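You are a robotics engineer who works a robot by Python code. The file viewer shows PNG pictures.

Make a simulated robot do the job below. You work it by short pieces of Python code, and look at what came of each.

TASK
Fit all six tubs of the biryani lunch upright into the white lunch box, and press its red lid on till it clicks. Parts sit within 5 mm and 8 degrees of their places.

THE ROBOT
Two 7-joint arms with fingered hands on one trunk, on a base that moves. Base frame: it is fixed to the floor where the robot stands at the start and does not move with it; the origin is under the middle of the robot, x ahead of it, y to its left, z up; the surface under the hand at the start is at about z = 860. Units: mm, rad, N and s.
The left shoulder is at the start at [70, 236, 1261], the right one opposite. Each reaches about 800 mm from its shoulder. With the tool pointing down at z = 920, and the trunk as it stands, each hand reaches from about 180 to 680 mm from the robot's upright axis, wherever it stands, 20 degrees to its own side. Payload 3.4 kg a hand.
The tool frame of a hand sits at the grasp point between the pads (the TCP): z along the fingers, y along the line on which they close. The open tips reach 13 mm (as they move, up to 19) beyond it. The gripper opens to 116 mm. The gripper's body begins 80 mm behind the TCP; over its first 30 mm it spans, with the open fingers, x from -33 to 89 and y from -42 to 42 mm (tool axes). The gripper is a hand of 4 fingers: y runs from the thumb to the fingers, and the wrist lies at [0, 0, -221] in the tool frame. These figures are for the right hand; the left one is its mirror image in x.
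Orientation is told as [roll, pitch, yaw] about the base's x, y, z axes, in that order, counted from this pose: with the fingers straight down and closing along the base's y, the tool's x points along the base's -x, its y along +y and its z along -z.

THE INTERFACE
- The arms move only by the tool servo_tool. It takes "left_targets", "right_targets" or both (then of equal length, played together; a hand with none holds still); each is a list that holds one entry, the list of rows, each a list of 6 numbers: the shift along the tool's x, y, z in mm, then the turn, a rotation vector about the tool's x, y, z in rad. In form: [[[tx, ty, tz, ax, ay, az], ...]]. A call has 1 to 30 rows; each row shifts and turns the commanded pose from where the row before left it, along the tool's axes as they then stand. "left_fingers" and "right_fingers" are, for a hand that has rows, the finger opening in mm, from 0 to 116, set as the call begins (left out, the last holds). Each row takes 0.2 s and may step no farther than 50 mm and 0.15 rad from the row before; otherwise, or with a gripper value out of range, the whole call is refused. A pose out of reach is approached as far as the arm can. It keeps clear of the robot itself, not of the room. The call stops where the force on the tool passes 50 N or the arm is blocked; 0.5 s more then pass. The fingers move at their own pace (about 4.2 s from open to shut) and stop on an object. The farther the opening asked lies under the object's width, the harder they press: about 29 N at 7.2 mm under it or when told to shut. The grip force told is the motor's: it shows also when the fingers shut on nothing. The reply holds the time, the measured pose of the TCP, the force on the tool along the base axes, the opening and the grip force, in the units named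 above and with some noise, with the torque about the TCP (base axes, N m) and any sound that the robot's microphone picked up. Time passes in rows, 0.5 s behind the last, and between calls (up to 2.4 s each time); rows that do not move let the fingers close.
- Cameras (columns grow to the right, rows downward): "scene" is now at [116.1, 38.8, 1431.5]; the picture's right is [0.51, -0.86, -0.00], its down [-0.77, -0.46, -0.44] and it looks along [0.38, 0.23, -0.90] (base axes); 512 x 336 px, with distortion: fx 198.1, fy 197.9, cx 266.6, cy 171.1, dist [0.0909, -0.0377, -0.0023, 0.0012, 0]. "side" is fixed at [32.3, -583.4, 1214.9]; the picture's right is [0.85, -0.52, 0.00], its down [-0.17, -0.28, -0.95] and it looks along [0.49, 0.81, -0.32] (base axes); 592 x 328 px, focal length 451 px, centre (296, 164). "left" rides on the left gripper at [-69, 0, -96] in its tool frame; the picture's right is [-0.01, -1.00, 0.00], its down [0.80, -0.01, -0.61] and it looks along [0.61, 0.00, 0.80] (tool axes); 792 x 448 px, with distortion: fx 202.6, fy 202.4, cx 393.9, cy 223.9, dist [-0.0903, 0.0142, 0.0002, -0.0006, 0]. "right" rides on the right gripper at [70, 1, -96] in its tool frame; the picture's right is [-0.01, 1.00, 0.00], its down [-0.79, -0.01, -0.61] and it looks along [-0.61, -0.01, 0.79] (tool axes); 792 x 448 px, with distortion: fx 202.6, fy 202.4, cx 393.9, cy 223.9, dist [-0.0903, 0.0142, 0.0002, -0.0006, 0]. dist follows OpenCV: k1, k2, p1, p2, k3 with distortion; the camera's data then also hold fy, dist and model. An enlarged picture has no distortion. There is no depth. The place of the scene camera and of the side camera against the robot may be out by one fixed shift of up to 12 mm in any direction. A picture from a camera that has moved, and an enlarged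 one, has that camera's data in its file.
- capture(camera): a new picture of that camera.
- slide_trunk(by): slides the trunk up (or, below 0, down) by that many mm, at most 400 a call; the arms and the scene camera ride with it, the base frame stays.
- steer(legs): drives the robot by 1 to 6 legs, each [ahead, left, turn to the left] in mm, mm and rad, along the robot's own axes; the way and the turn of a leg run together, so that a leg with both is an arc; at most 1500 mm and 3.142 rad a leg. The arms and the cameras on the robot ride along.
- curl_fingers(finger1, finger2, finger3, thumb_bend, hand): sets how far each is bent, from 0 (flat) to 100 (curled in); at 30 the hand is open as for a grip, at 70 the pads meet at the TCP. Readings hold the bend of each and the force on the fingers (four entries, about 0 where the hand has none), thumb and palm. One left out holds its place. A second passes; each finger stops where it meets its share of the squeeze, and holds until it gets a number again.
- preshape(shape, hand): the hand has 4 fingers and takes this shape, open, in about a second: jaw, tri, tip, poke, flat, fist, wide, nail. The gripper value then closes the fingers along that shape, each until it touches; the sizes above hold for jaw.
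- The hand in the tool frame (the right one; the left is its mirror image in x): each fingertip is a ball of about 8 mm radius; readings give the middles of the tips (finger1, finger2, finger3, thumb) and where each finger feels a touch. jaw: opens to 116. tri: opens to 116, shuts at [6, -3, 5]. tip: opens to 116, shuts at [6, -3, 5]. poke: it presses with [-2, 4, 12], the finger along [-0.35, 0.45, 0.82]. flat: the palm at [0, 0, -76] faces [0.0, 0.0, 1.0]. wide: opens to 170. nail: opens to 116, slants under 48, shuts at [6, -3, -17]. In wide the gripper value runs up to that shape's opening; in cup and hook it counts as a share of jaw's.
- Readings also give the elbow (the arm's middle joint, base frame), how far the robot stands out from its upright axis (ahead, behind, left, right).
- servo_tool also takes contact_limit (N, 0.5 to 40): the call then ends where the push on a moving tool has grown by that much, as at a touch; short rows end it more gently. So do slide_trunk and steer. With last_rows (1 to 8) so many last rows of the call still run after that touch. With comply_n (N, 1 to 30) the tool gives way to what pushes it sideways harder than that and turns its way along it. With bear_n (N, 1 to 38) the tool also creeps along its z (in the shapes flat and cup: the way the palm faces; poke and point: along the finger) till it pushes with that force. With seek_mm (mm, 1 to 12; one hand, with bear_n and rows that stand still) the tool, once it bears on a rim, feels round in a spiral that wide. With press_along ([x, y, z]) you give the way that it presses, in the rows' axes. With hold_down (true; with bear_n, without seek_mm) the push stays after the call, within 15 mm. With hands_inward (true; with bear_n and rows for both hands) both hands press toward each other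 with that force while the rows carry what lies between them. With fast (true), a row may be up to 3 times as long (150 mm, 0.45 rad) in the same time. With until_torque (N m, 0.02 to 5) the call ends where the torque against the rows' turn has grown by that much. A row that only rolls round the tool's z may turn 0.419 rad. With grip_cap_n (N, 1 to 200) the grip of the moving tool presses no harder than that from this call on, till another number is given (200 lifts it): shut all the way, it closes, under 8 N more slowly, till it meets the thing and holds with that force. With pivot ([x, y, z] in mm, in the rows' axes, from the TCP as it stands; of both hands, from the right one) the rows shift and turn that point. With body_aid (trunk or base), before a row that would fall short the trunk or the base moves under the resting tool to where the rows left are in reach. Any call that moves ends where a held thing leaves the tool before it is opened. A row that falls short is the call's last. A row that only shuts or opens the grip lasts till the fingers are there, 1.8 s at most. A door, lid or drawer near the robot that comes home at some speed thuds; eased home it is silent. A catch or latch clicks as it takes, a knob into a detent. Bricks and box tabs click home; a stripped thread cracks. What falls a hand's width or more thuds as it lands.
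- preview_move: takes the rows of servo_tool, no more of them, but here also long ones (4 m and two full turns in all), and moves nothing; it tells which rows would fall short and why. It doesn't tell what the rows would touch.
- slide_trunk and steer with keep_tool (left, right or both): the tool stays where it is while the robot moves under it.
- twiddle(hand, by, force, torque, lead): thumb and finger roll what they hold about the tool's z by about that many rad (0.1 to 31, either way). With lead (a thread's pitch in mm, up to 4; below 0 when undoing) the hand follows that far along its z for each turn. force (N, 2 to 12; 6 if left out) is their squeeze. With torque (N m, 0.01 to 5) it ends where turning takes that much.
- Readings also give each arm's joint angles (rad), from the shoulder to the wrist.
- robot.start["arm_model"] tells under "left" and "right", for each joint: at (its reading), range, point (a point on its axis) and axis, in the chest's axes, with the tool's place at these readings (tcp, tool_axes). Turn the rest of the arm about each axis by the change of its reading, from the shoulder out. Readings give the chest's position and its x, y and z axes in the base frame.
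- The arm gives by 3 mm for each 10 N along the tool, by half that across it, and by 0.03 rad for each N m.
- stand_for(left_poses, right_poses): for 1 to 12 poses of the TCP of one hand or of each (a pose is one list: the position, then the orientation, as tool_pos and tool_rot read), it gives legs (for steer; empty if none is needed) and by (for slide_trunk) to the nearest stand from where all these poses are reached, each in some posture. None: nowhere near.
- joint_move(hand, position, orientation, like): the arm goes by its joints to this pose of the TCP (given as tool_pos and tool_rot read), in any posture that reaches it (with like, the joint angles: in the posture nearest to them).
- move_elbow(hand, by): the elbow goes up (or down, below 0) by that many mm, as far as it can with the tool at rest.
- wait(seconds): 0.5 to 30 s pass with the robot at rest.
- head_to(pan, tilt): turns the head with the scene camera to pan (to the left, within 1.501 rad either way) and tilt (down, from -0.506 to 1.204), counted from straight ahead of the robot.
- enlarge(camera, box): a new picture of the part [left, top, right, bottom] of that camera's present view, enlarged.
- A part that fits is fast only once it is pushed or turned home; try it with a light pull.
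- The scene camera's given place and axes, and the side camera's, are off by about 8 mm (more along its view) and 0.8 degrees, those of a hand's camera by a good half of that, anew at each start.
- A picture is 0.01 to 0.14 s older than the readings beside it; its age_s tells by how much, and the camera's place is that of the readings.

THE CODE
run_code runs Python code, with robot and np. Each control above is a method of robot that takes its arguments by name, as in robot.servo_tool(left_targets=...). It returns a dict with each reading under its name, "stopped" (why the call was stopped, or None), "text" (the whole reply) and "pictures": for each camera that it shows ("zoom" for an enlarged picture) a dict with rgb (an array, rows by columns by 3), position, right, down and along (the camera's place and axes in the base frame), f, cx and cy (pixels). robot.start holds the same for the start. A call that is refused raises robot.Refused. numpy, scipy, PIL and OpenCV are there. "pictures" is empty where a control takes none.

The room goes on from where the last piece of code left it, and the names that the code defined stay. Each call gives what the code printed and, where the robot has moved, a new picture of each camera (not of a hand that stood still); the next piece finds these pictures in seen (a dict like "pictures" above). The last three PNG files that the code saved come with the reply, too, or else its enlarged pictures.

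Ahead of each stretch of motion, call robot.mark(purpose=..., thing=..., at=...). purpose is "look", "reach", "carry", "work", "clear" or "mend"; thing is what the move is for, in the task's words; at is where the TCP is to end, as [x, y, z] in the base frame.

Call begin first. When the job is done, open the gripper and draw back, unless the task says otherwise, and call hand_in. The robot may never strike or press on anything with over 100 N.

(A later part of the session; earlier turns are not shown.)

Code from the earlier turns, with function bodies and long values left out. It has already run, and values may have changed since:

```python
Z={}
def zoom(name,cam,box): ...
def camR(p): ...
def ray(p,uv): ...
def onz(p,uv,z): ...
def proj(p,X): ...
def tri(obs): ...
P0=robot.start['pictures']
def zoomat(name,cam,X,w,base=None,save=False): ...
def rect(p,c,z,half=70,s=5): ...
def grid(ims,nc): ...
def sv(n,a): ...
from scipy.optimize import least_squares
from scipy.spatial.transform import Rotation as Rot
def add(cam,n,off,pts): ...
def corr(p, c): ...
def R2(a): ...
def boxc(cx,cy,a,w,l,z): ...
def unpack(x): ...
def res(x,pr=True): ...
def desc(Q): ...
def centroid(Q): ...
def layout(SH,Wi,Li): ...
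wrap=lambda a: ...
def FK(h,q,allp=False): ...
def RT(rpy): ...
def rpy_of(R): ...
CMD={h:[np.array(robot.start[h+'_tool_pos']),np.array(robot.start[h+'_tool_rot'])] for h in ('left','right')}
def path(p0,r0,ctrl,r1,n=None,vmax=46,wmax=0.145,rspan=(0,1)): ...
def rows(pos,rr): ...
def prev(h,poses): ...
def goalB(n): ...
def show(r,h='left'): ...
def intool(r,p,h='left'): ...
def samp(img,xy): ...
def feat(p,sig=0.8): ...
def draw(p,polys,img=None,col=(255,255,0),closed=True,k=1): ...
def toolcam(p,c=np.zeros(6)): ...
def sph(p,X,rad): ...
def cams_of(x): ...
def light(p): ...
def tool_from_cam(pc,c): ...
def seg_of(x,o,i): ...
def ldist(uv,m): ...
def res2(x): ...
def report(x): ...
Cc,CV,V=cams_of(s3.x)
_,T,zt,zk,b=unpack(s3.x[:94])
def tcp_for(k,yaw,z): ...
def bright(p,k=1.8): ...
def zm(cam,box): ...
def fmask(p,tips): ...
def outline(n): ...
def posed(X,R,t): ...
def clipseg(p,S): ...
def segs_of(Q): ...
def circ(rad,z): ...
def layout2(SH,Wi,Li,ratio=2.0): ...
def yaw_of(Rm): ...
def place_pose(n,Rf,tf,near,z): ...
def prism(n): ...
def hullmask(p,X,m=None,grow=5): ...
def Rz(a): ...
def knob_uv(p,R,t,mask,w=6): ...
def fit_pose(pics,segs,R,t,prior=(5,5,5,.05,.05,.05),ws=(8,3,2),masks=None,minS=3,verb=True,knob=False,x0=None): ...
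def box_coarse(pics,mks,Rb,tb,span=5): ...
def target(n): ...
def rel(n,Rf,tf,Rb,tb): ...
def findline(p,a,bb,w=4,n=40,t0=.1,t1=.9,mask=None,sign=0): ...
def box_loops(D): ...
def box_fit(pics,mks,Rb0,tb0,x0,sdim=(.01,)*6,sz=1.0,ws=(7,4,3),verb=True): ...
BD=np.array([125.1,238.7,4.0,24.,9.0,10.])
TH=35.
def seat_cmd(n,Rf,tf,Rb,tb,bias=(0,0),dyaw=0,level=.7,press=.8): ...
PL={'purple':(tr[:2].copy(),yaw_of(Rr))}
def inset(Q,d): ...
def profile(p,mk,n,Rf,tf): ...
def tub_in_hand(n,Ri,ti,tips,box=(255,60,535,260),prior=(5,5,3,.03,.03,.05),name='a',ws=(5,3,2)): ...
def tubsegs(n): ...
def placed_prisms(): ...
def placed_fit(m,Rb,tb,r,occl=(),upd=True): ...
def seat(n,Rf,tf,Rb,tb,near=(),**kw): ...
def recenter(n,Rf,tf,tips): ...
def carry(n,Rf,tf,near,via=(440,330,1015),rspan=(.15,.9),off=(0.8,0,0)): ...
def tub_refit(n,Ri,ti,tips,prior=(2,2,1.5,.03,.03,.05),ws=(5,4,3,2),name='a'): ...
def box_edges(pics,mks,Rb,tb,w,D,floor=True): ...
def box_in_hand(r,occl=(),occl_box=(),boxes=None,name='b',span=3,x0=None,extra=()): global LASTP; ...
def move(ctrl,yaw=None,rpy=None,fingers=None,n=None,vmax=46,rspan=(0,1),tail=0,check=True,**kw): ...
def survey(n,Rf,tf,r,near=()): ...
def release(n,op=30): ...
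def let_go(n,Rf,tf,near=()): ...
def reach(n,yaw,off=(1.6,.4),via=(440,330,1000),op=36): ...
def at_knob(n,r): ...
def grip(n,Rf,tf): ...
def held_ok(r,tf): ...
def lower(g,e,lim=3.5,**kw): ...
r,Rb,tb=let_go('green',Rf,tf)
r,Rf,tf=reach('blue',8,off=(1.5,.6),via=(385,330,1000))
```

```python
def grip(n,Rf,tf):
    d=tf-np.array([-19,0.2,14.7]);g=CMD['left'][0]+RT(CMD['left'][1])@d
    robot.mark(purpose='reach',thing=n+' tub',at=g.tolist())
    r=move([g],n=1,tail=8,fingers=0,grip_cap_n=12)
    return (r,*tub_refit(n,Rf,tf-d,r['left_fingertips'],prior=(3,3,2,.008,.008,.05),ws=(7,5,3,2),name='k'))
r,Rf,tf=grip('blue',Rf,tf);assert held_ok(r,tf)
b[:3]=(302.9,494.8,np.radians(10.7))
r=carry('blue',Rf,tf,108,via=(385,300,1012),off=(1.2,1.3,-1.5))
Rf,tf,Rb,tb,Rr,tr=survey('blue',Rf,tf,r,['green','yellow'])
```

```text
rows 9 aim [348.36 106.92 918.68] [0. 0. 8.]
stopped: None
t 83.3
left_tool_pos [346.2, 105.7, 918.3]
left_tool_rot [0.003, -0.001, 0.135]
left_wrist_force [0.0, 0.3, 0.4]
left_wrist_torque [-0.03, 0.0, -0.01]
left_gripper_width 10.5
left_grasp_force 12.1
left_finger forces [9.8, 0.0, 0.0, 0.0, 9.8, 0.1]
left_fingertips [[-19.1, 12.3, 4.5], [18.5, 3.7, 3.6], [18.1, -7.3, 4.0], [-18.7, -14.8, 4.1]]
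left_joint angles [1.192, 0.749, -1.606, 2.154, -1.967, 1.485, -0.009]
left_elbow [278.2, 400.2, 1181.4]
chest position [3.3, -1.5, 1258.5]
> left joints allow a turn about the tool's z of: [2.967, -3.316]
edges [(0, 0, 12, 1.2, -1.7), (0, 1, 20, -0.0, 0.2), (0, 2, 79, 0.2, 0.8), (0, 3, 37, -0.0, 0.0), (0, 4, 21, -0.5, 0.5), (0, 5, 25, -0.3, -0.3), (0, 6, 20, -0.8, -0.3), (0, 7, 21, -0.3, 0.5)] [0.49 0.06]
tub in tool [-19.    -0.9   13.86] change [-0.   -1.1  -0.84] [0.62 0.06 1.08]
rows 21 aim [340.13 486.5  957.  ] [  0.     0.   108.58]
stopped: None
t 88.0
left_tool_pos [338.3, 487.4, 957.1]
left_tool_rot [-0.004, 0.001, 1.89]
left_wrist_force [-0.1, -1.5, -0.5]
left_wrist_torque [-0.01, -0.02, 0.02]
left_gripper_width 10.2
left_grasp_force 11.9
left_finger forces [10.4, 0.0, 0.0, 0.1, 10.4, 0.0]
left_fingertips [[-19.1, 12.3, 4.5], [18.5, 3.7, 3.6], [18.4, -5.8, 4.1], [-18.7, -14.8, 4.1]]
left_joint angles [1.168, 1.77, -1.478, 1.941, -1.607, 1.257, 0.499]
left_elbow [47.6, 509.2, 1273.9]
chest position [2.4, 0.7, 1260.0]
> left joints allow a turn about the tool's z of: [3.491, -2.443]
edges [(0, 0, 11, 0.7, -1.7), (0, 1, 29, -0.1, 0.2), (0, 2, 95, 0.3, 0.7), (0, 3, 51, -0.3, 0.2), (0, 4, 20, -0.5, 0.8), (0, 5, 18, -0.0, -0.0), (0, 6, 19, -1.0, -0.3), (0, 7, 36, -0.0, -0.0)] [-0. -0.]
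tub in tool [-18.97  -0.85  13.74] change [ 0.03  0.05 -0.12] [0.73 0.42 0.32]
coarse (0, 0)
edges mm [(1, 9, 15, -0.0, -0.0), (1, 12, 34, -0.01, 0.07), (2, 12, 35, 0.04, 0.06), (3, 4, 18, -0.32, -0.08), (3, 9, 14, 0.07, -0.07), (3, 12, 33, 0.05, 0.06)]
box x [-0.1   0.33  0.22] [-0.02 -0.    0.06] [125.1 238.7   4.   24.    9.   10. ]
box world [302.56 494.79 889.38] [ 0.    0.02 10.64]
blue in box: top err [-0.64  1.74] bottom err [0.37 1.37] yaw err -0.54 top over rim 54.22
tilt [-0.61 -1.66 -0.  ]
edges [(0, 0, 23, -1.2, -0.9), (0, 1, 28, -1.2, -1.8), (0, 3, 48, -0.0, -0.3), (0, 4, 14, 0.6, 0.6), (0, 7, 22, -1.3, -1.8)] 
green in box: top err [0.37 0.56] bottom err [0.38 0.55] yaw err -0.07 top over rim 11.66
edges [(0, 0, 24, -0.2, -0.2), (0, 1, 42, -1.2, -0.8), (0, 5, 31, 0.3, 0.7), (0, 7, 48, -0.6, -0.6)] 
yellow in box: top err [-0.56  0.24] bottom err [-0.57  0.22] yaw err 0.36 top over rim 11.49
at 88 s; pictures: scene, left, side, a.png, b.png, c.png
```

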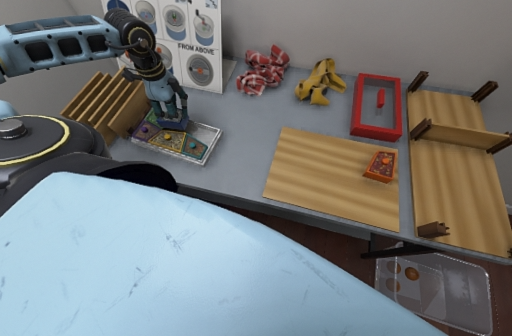

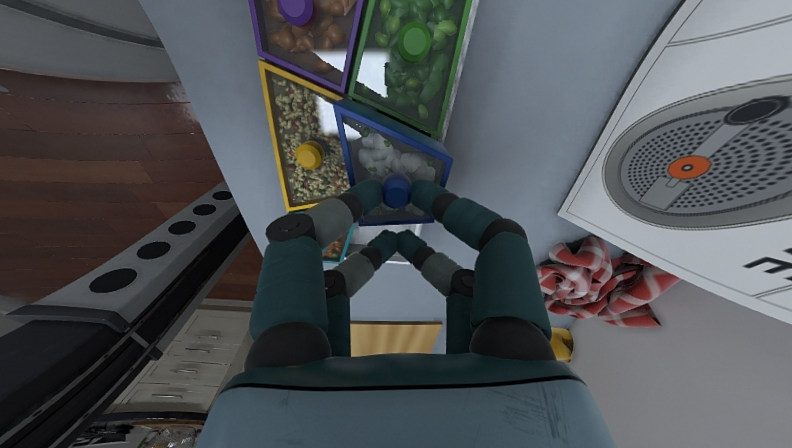

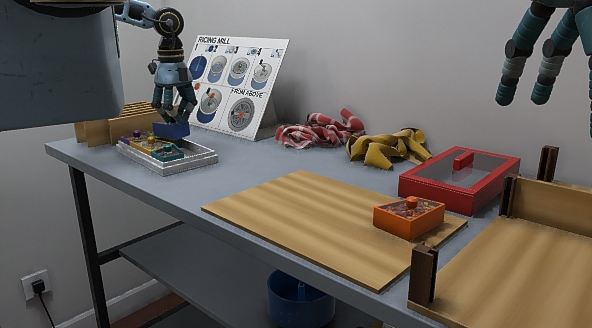

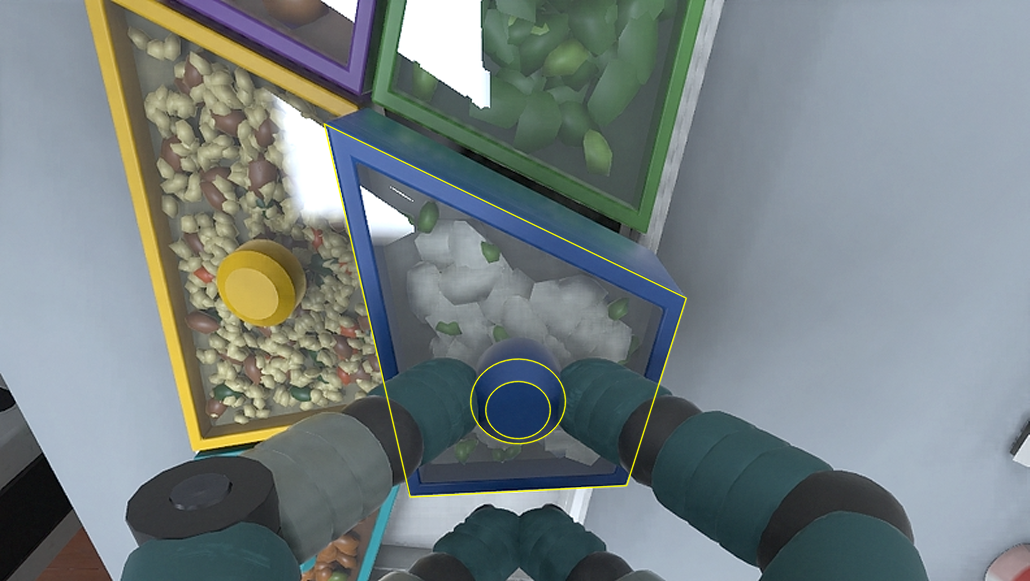

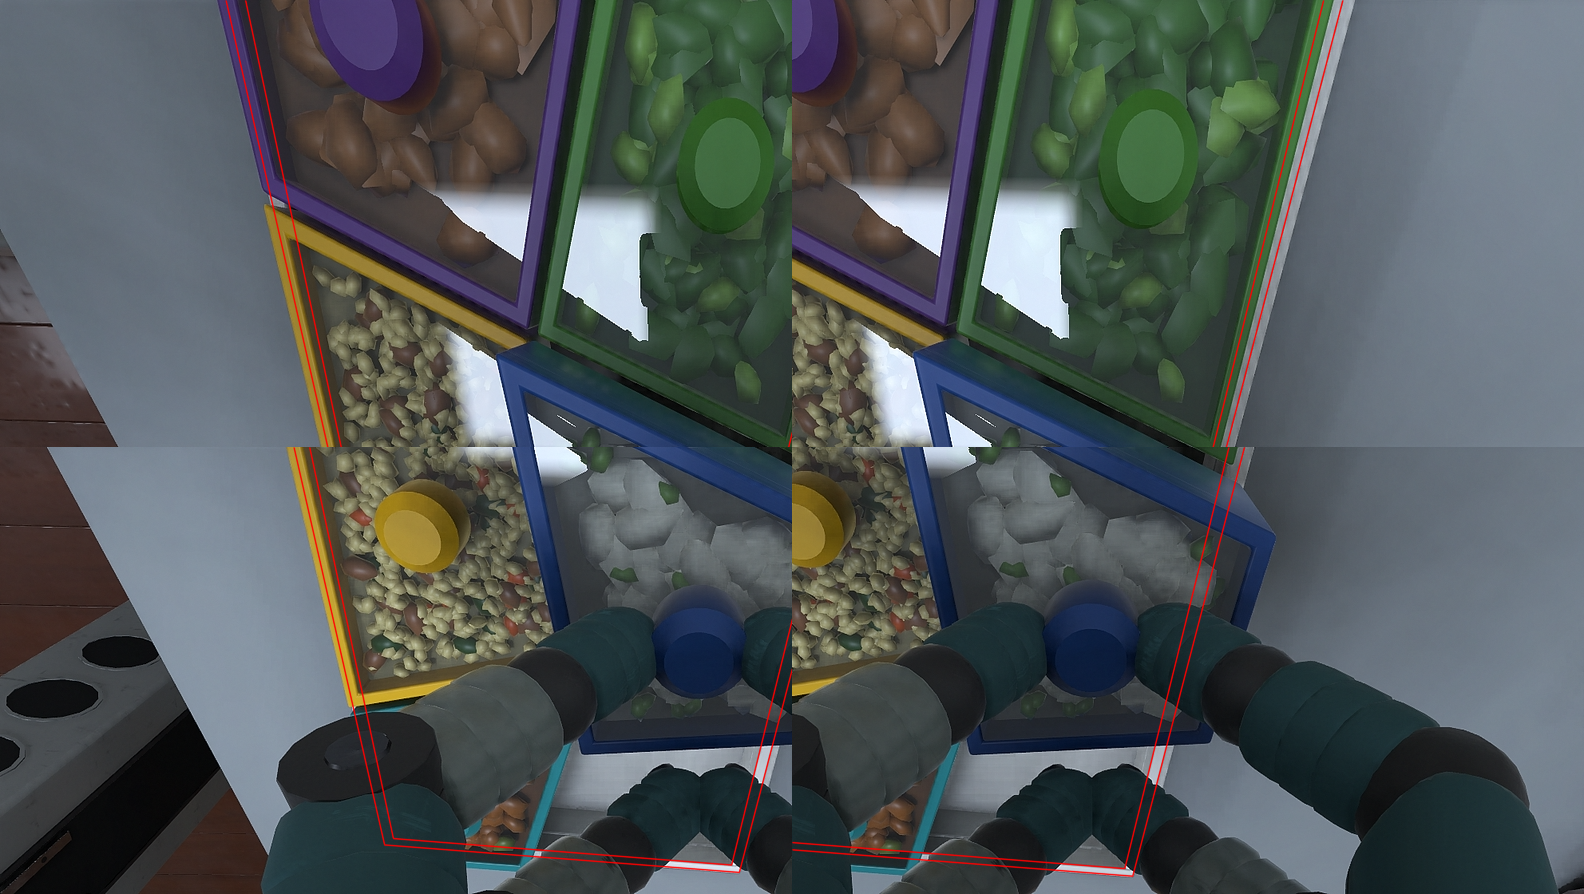

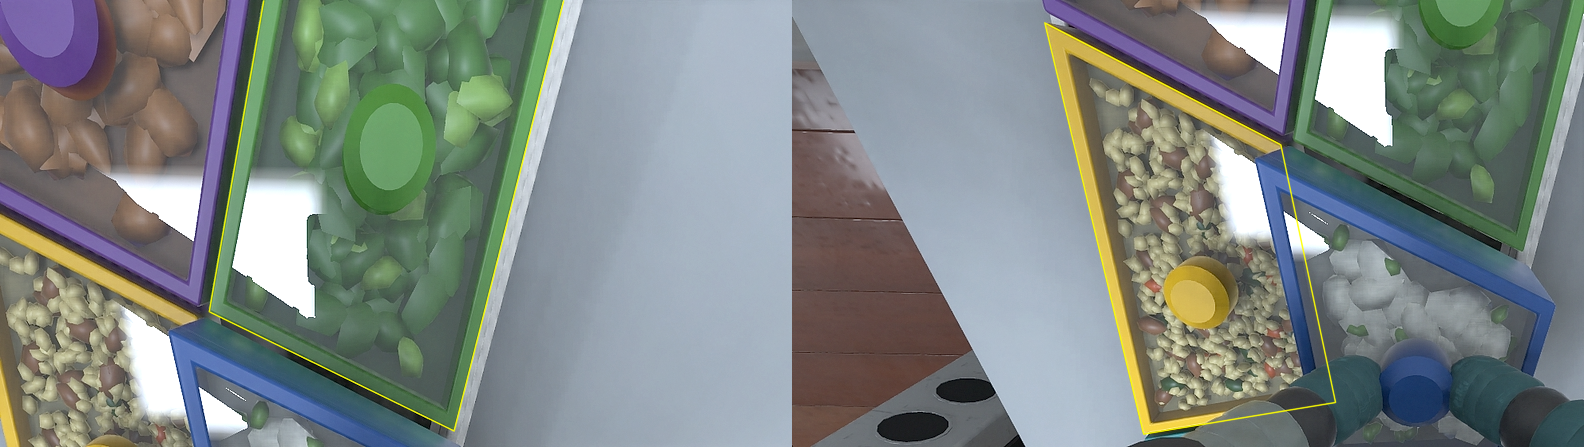

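```python
def side_tilt(n,Rf,tf,r,name='a'):
    Rw=RT(r['left_tool_rot']);tp=np.array(r['left_tool_pos']);Rt,tt=Rw@Rf,tp+Rw@tf
    pd=corr(zoomat('tmp','side',tt-[0,0,15],99),Cc['d']);Q=outline(n);c=Rt.T@(pd['position']-tt)
    e=np.roll(Q,-1,0)-Q;vis=[np.array([-e[i,1],e[i,0]])@(c-Q[i])[:2]>0 for i in range(4)]
    sg=[np.array([Q[i]-[0,0,1],Q[i]-[0,0,TH-3]]) for i in range(4) if vis[i] or vis[i-1]]+[Q[[i,(i+1)%4]] for i in range(4) if vis[i]]
    R_,t_=fit_pose([pd],sg,Rt,tt,prior=(2,2,2,.03,.03,.005),ws=(7,4,2.5),minS=5)
    print('side: tilt in box axes',np.degrees(Rz(-b[2])@Rot.from_matrix(R_@Rz(yaw_of(R_)).T).as_rotvec()),'was',np.degrees(Rz(-b[2])@Rot.from_matrix(Rt@Rz(yaw_of(Rt)).T).as_rotvec()))
    sv(name,draw(bright(pd,1.5),[posed(s,R_,t_) for s in sg],k=2));return R_
side_tilt('blue',Rf,tf,r)
def joint_fit(Rb,tb,r,occl):
    pics,mks,_,_=LASTP;Mb=box_edges(pics,mks,Rb,tb,4,BD);sgb=sum([segs_of(L) for L in box_loops(BD)],[]);E=[(k,None,sgb[j],m) for k,j,m,q in Mb];ms=list(PL)
    for k,p in enumerate(pics):
        mk=fmask(p,r['left_fingertips'])
        for X in list(occl)+[posed(X,Rb,tb) for X in placed_prisms()[1::2]]: mk=hullmask(p,X,mk)
        for i,m in enumerate(ms):
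            for s in tubsegs(m):
                S_=clipseg(p,posed(posed(s,Rz(PL[m][1]),np.r_[PL[m][0],11.4]),Rb,tb))
                if S_ is None: continue
                uv=proj(p,S_);f=findline(p,uv[0],uv[1],w=4.5,n=100,t0=.04,t1=.96,mask=mk)
                if f and f[1]>8: E.append((k,i,s,f[0]))
    def rs(x):
        R_=Rot.from_rotvec(x[3:6]).as_matrix()@Rb;t_=tb+x[:3];o=[]
        for k,i,s,m in E:
            p=pics[k]
            if i is not None: d=x[6+3*i:9+3*i];s=posed(s,Rz(PL[ms[i]][1]+d[2]),np.r_[PL[ms[i]][0]+d[:2],11.4])
            S_=posed(s,R_,t_)-p['position'];nn=camR(p)@np.cross(S_[0],S_[1]);nn/=np.linalg.norm(nn)
            ry=np.c_[(m[:,0]-p['cx'])/p['f'],(m[:,1]-p['cy'])/p['f'],[1,1]];ry/=np.linalg.norm(ry,axis=1)[:,None];o+=list(ry@nn*160/.25)
        return np.r_[o,x/np.array([3,3,1.5,.002,.002,.02]+[.35,.35,.006]*len(ms))]
    x=least_squares(rs,np.zeros(6+3*len(ms)),loss='soft_l1',x_scale='jac').x;print('joint',len(E),x[:3],np.degrees(x[3:6]))
    for i,m in enumerate(ms):
        PL[m]=(PL[m][0]+x[6+3*i:8+3*i],PL[m][1]+x[8+3*i]);print(' ',m,PL[m][0]-target(m)[0],np.degrees(wrap(PL[m][1]-target(m)[1])).round(2))
    return Rot.from_rotvec(x[3:6]).as_matrix()@Rb,tb+x[:3]
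Rb,tb=joint_fit(Rb,tb,r,[posed(prism('blue'),Rf,tf)]);Rr,tr=rel('blue',Rf,tf,Rb,tb)
```

```text
edges [(0, 0, 28, 0.5, -1.0), (0, 1, 52, 0.8, -1.0), (0, 2, 6, 1.1, -0.2), (0, 3, 11, -2.8, -0.1), (0, 4, 20, 1.0, 0.3)] 
side: tilt in box axes [-2.67  1.26  0.  ] was [-0.54 -1.66 -0.  ]
joint 39 [-0.29  0.13 -0.76] [ 0.01 -0.1  -0.07]
  purple [-0.09 -0.02] 0.22
  yellow [-0.11  0.05] 0.13
  teal [-0.24 -0.89] 0.1
  green [0.53 0.33] -0.1
blue in box: top err [-0.47  1.53] bottom err [0.54 1.09] yaw err -0.61 top over rim 53.45
at 88 s; pictures: a.png
```

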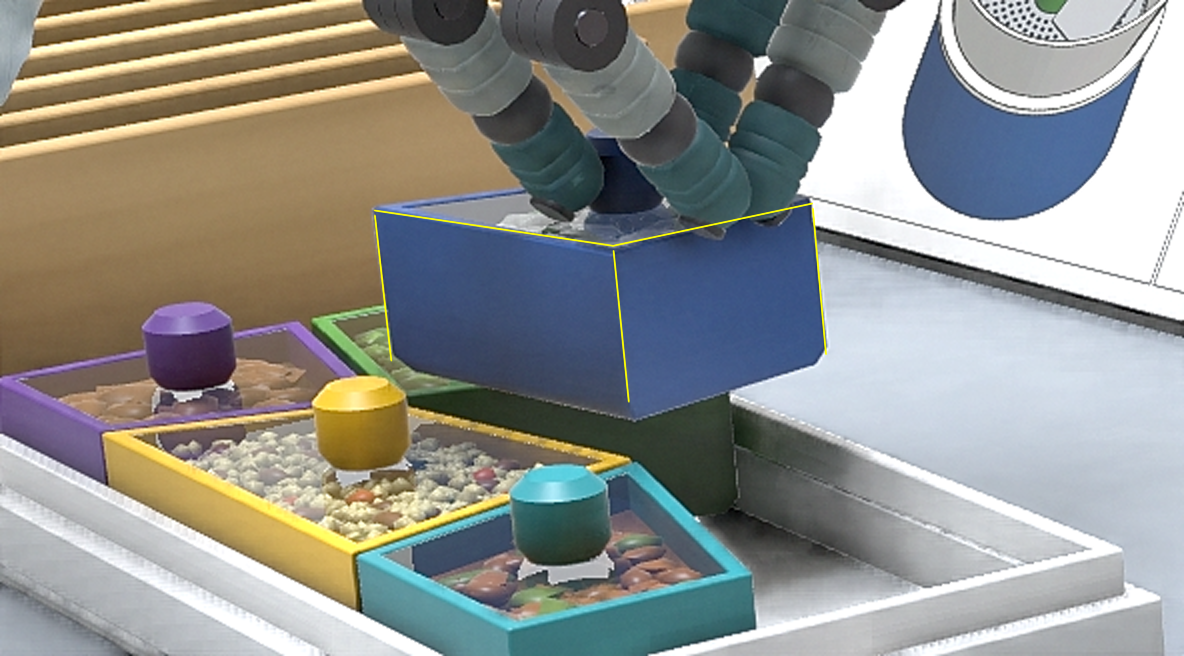

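```python
def survey(n,Rf,tf,r,near=()):
    Rf,tf=tub_refit(n,Rf,tf,r['left_fingertips'],prior=(2,2,1,.02,.02,.05),ws=(6,4,3,2))
    oc=[posed(prism(n),Rf,tf)];Rb,tb=box_in_hand(r,oc,placed_prisms(),x0=(0,0),name=None);Rb,tb=joint_fit(Rb,tb,r,oc)
    Rr,tr=rel(n,Rf,tf,Rb,tb);print('tilt',np.degrees(Rot.from_matrix(Rr@Rz(yaw_of(Rr)).T).as_rotvec()))
    pics=LASTP[0];L=[posed(X,Rb,tb) for X in box_loops(BD)[:2]+[posed(outline(m),Rz(a),np.r_[k,11.4]) for m,(k,a) in PL.items()]]
    sv('b',grid([draw(pics[i],L,col=(255,0,0)) for i in (0,2,1,3)],2))
    return Rf,tf,Rb,tb,Rr,tr
r,Rf,tf,Rb,tb,Rr,tr=seat('blue',Rf,tf,Rb,tb,bias=(-.15,.6),level=0,press=.1)
```

```text
[ -0.07  -0.62 -42.54] [  0.01   0.01 109.18]
rows 12 aim [340.06 485.88 914.46] [  0.01   0.01 109.18]
stopped: None
t 90.7
left_tool_pos [338.7, 484.7, 914.9]
left_tool_rot [-0.001, 0.002, 1.9]
left_wrist_force [-0.5, 0.1, 0.4]
left_wrist_torque [0.02, 0.03, 0.0]
left_gripper_width 10.1
left_grasp_force 12.3
left_finger forces [11.5, 0.0, 0.0, 0.0, 11.3, 0.0]
left_fingertips [[-19.1, 12.3, 4.5], [18.5, 3.7, 3.6], [18.4, -5.8, 4.1], [-18.7, -14.8, 4.1]]
left_joint angles [1.101, 1.714, -1.538, 1.892, -1.648, 1.136, 0.524]
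left_elbow [60.6, 510.8, 1266.7]
chest position [2.5, 0.6, 1260.0]
> left joints allow a turn about the tool's z of: [3.491, -2.443]
edges [(0, 0, 20, -1.0, -0.6), (0, 1, 41, 0.1, 0.1), (0, 2, 76, 0.3, 0.8), (0, 3, 29, -0.2, -0.3), (0, 4, 22, 0.7, 0.7), (0, 5, 22, 0.3, -0.2), (0, 6, 19, -0.7, -0.4), (0, 7, 40, 0.5, -0.0)] [-0.22 -0.13]
tub in tool [-19.21  -0.91  13.41] change [-0.24 -0.06 -0.34] [-0.65 -0.43  0.37]
coarse (0, 0)
edges mm [(1, 1, 39, -0.13, -0.06), (1, 5, 41, -0.06, -0.13), (1, 9, 12, 0.5, 0.27), (2, 12, 30, -0.0, 0.23), (3, 1, 39, -0.12, -0.05), (3, 4, 20, -0.41, 0.07), (3, 5, 40, -0.12, -0.12), (3, 8, 9, -0.22, -0.37), (3, 9, 12, 0.47, 0.18), (3, 12, 32, 0.2, 0.43)]
box x [-8.13  0.88 -5.2 ] [-0.   -0.   -0.13] [125.1 238.7   4.   24.    9.   10. ]
box world [299.43 502.22 894.77] [ 0.    0.   10.83]
joint 16 [-0.    0.17 -0.55] [ 0.01 -0.23 -0.12]
  purple [-0.09 -0.02] 0.22
  yellow [-0.19 -0.28] 0.11
  teal [-0.17 -0.9 ] 0.07
  green [0.54 0.39] -0.09
blue in box: top err [ 1.19 -7.84] bottom err [ 1.71 -8.19] yaw err -0.69 top over rim 6.33
tilt [-0.56 -0.85 -0.  ]
at 91 s; pictures: scene, left, side, a.png, b.png
```

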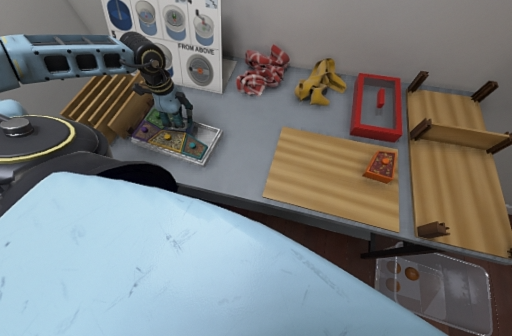

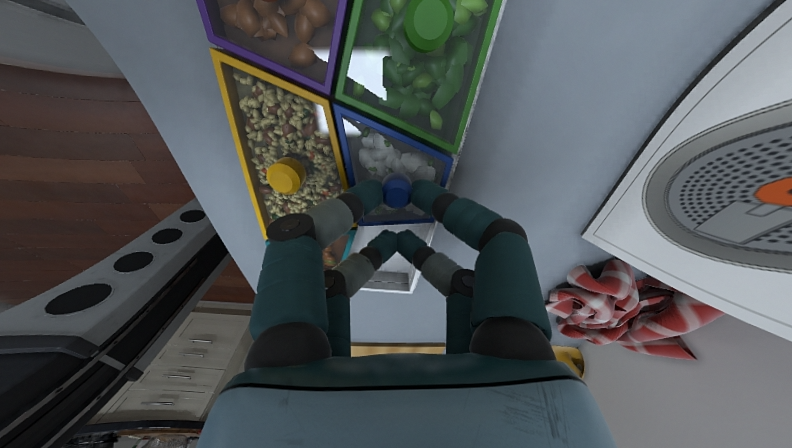

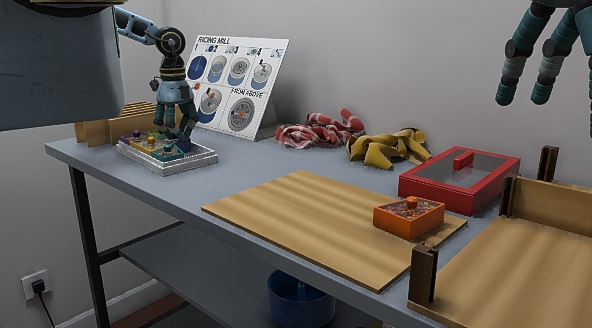

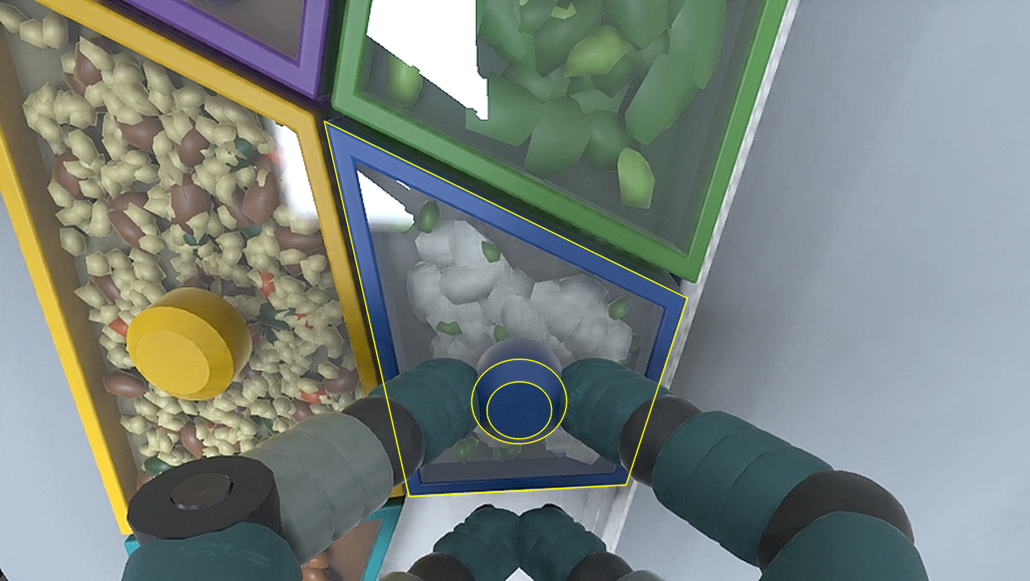

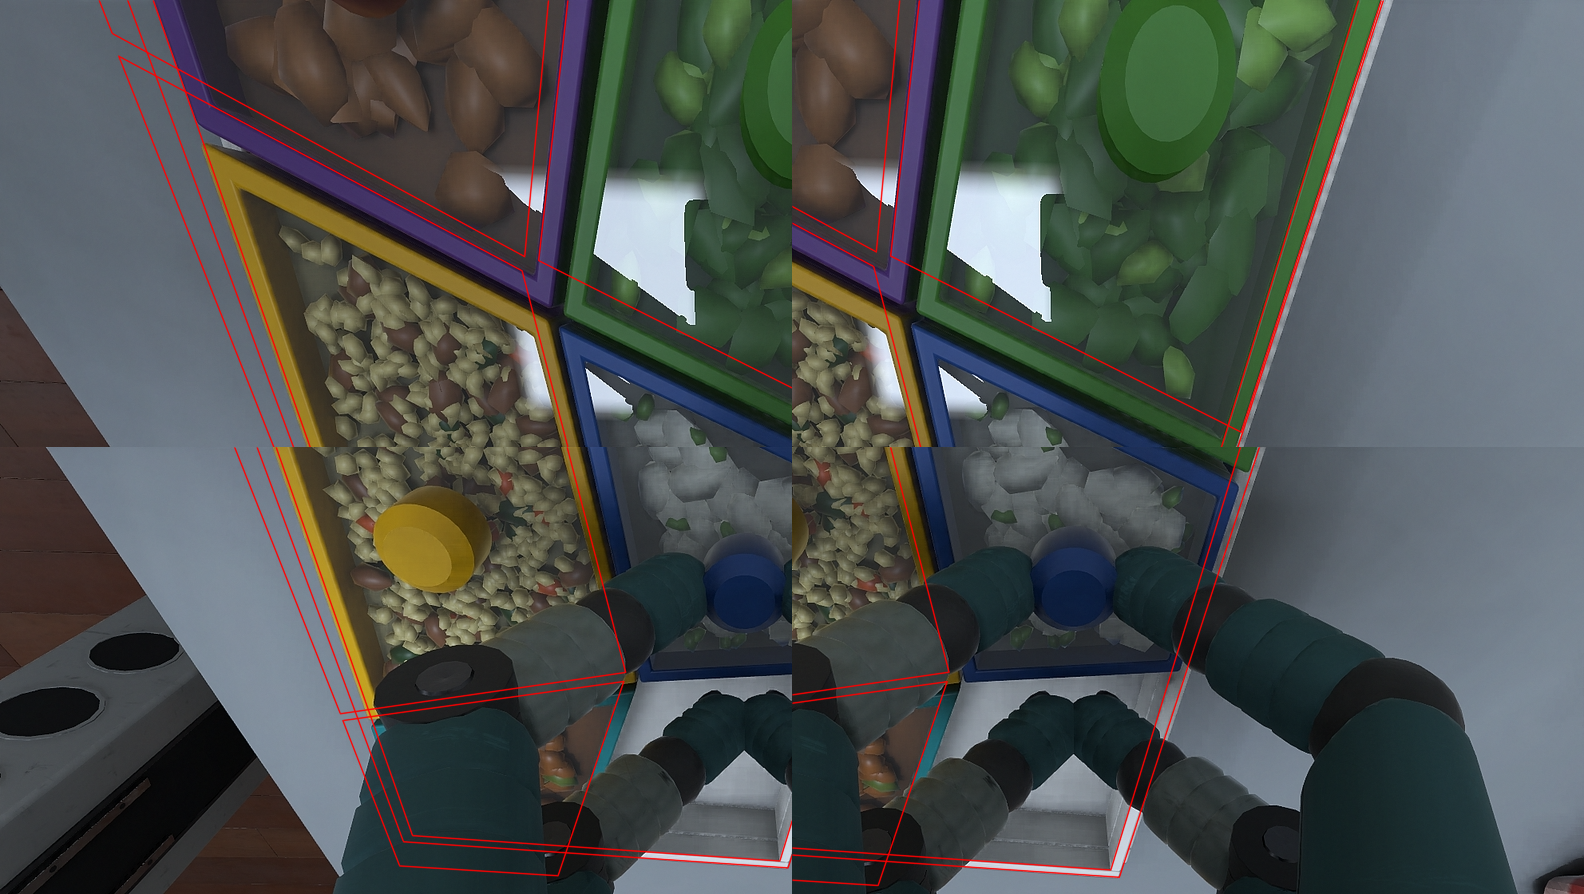

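```python
PL['yellow']=(target('yellow')[0]+[-.15,.05],target('yellow')[1]+np.radians(.12))
def coarse_all(Rb,tb,r,occl,span=3.):
    pics=LASTP[0];u=np.linspace(.05,.95,24)[:,None];sg=[]
    for m,(k,a) in PL.items(): sg+=[posed(s,Rz(a),np.r_[k,11.4]) for s in tubsegs(m)]
    X=np.concatenate([s[0]+u*(s[1]-s[0]) for s in sg]);N=np.concatenate([np.tile(np.cross(s[1]-s[0],[0,0,1])/np.linalg.norm(s[1]-s[0]),(24,1)) for s in sg]);D=[]
    for p in pics:
        mk=fmask(p,r['left_fingertips'])
        for O in occl: mk=hullmask(p,O,mk)
        Y=posed(X,Rb,tb);uv=proj(p,Y);ok=((Y-p['position'])@p['along']>20)&(uv[:,0]>25)&(uv[:,0]<767)&(uv[:,1]>25)&(uv[:,1]<422);ok[ok]=~mk[uv[ok,1].astype(int),uv[ok,0].astype(int)]
        if ok.sum(): D.append((p,feat(p,1.5),Y[ok],N[ok]@Rb.T))
    best=(-1,)
    for dz in (-1.5,-.75,0,.75,1.5):
        for dx in np.arange(-span,span+.1,.5):
            for dy in np.arange(-span,span+.1,.5):
                sc=0
                for p,F,Y,NN in D:
                    q=[np.clip(np.round(proj(p,Y+s*.4*NN+[dx,dy,dz])),0,[791,446]).astype(int) for s in (1,-1)]
                    sc+=np.sqrt(np.linalg.norm(F[q[0][:,1],q[0][:,0]]-F[q[1][:,1],q[1][:,0]],axis=1)).sum()
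                if sc>best[0]: best=(sc,dx,dy,dz)
    print('coarse all',np.array(best[1:]));return tb+best[1:]
import io,contextlib
def box_all(r,oc,span=3.):
    with contextlib.redirect_stdout(io.StringIO()): box_in_hand(r,oc,placed_prisms(),x0=(0,0),name=None)
    Rb,tb=LASTP[2:];tb=coarse_all(Rb,tb,r,oc,span);keep=dict(PL)
    with contextlib.redirect_stdout(io.StringIO()): Rb,tb=joint_fit(Rb,tb,r,oc)
    PL.update(keep);Rb,tb=joint_fit(Rb,tb,r,oc)
    Rw=RT(r['left_tool_rot']);print('box world',Rw@tb+r['left_tool_pos'],np.degrees(Rot.from_matrix(Rw@Rb).as_euler('xyz')))
    pics=LASTP[0];L=[posed(X,Rb,tb) for X in box_loops(BD)[:2]+[posed(outline(m),Rz(a),np.r_[k,11.4]) for m,(k,a) in PL.items()]]
    sv('b',grid([draw(pics[i],L,col=(255,0,0)) for i in (0,2,1,3)],2));return Rb,tb
def survey(n,Rf,tf,r,near=(),span=3.):
    Rf,tf=tub_refit(n,Rf,tf,r['left_fingertips'],prior=(2,2,1,.02,.02,.05),ws=(6,4,3,2))
    Rb,tb=box_all(r,[posed(prism(n),Rf,tf)],span)
    Rr,tr=rel(n,Rf,tf,Rb,tb);print('tilt',np.degrees(Rot.from_matrix(Rr@Rz(yaw_of(Rr)).T).as_rotvec()))
    return Rf,tf,Rb,tb,Rr,tr
Rf,tf,Rb,tb,Rr,tr=survey('blue',Rf,tf,r)
```

```text
edges [(0, 0, 20, -0.9, -0.5), (0, 1, 41, 0.2, -0.1), (0, 2, 76, 0.4, 0.6), (0, 3, 29, -0.2, -0.2), (0, 4, 22, 0.8, 0.7), (0, 5, 22, 0.2, -0.1), (0, 6, 19, -0.8, -0.4), (0, 7, 40, 0.5, 0.0)] [-0.09  0.01]
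tub in tool [-19.24  -0.89  13.42] change [-0.02  0.02  0.01] [-0.01 -0.03  0.04]
coarse all [0. 0. 0.]
joint 45 [-0.07  0.   -0.21] [-0.05 -0.08 -0.02]
  purple [ 0.09 -0.08] 0.22
  yellow [-0.01  0.04] 0.18
  teal [-0.08 -0.92] 0.02
  green [0.57 0.42] 0.05
box world [303.39 494.51 889.52] [ 0.15  0.06 10.78]
blue in box: top err [-0.88  0.12] bottom err [-0.37 -0.13] yaw err -0.53 top over rim 11.95
tilt [-0.41 -0.84 -0.  ]
at 91 s; pictures: a.png, b.png
```

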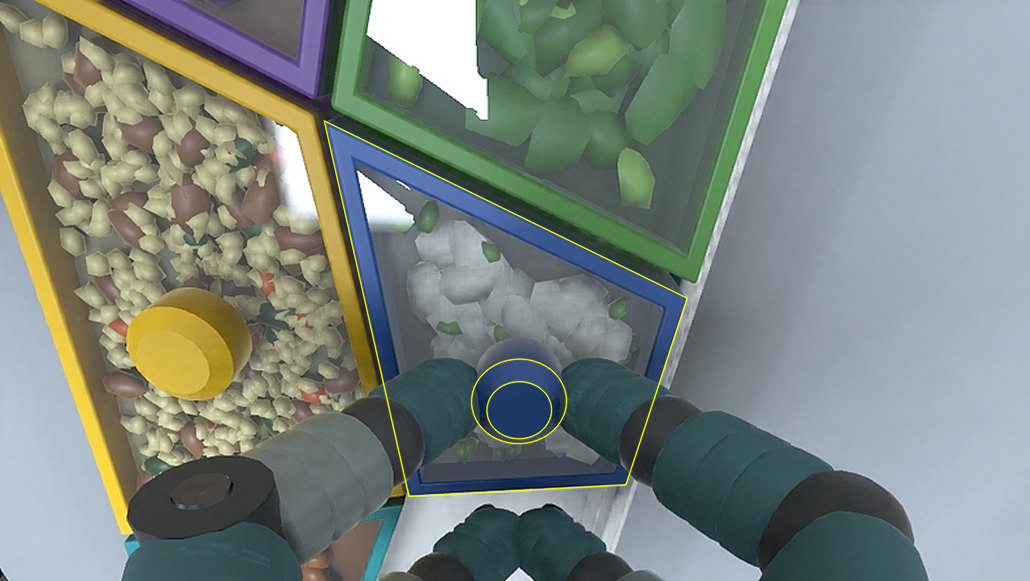

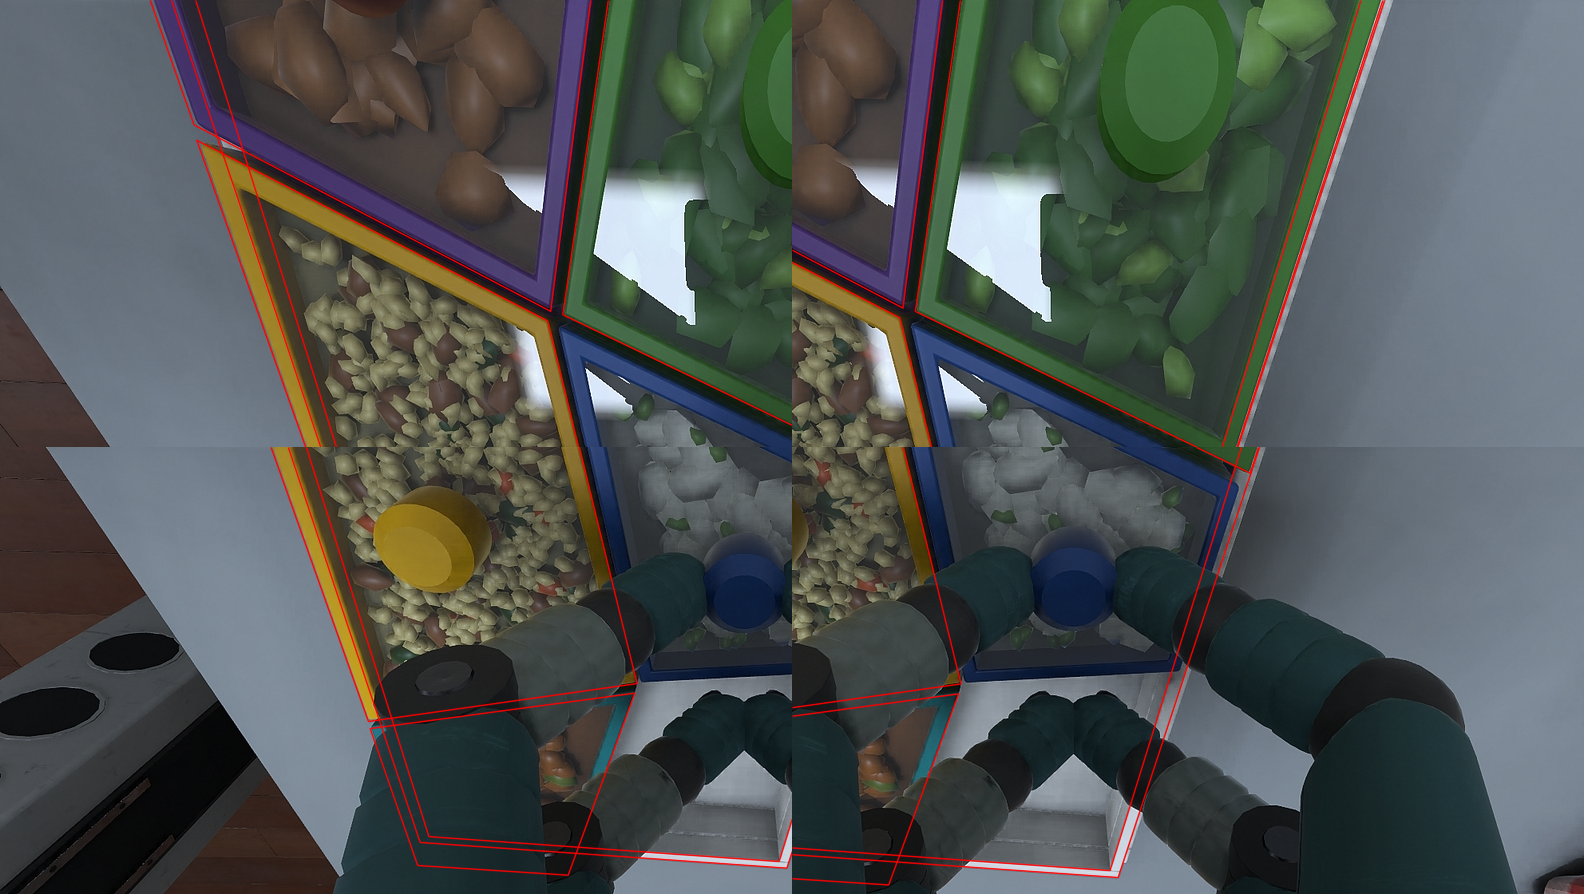

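```python
r,Rb,tb=let_go('blue',Rf,tf)
ps=corr(P0['scene'],Cc['s']);print('leg foot',onz(ps,(370,283),0))
for z_ in (100,200,300): print('base',z_,[onz(corr(Z['r_base'],Cc['r']),uv,z_) for uv in ((378,20),(385,70),(408,108))])
a_=zm('scene',[300,200,512,336]);b_=zm('right',[280,0,560,200]);c_=zm('side',[200,230,592,328])
sv('a',grid([bright(a_,2)['rgb'],bright(b_,2)['rgb'],bright(c_,2)['rgb'],bright(Z['r_base'],2)['rgb']],2))
print(r['robot x, y, heading'],r['stands out'],r['right_tool_pos'],r['right_elbow'])
```

```text
released 92.5 31.2 [0.0, 0.0, 0.0, 0.0, 0.0, 0.1] [[-18.4, 23.5, 4.4], [19.0, 23.1, 4.8], [19.2, -22.8, 4.9], [-19.2, -22.9, 4.1]]
edges [(0, 0, 21, -0.9, -0.5), (0, 1, 42, 0.3, 0.0), (0, 2, 63, 0.5, 0.5), (0, 3, 32, -0.6, -0.2), (0, 4, 21, 0.9, 0.5), (0, 5, 20, 0.0, -0.2), (0, 6, 14, -0.8, -0.2), (0, 7, 32, 0.4, 0.1)] [-0.21 -0.15]
tub in tool [-19.24  -1.66  14.06] change [-0.01 -0.77 -0.66] [-0.71 -0.15  0.52]
coarse all [ 1.   0.5 -1.5]
joint 47 [-0.13  0.03  0.03] [-0.03 -0.07  0.04]
  purple [ 0.14 -0.17] 0.22
  yellow [0.02 0.01] 0.25
  teal [-0.17 -0.49] 0.34
  green [0.55 0.28] 0.15
box world [303.51 493.95 891.27] [ 0.08  0.05 10.66]
blue in box: top err [-0.43  0.03] bottom err [-0.4  -0.18] yaw err -0.53 top over rim 11.34
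tilt [-0.35 -0.05  0.  ]
leg foot [ 376.56 -536.73    0.  ]
base 100 [array([  42.78, -237.24,  100.  ]), array([ 107.4 , -233.58,  100.  ]), array([ 162.13, -190.96,  100.  ])]
base 200 [array([  74.29, -219.75,  200.  ]), array([ 133.14, -216.42,  200.  ]), array([ 183. , -177.6,  200. ])]
base 300 [array([ 105.8 , -202.26,  300.  ]), array([ 158.89, -199.25,  300.  ]), array([ 203.86, -164.23,  300.  ])]
[-2.1, -1.9, 0.004] [476.0, 263.0, 578.0, 564.0] [419.3, -379.5, 1124.7] [150.6, -502.5, 1267.2]
at 93 s; pictures: scene, left, side, b.png, a.png
```

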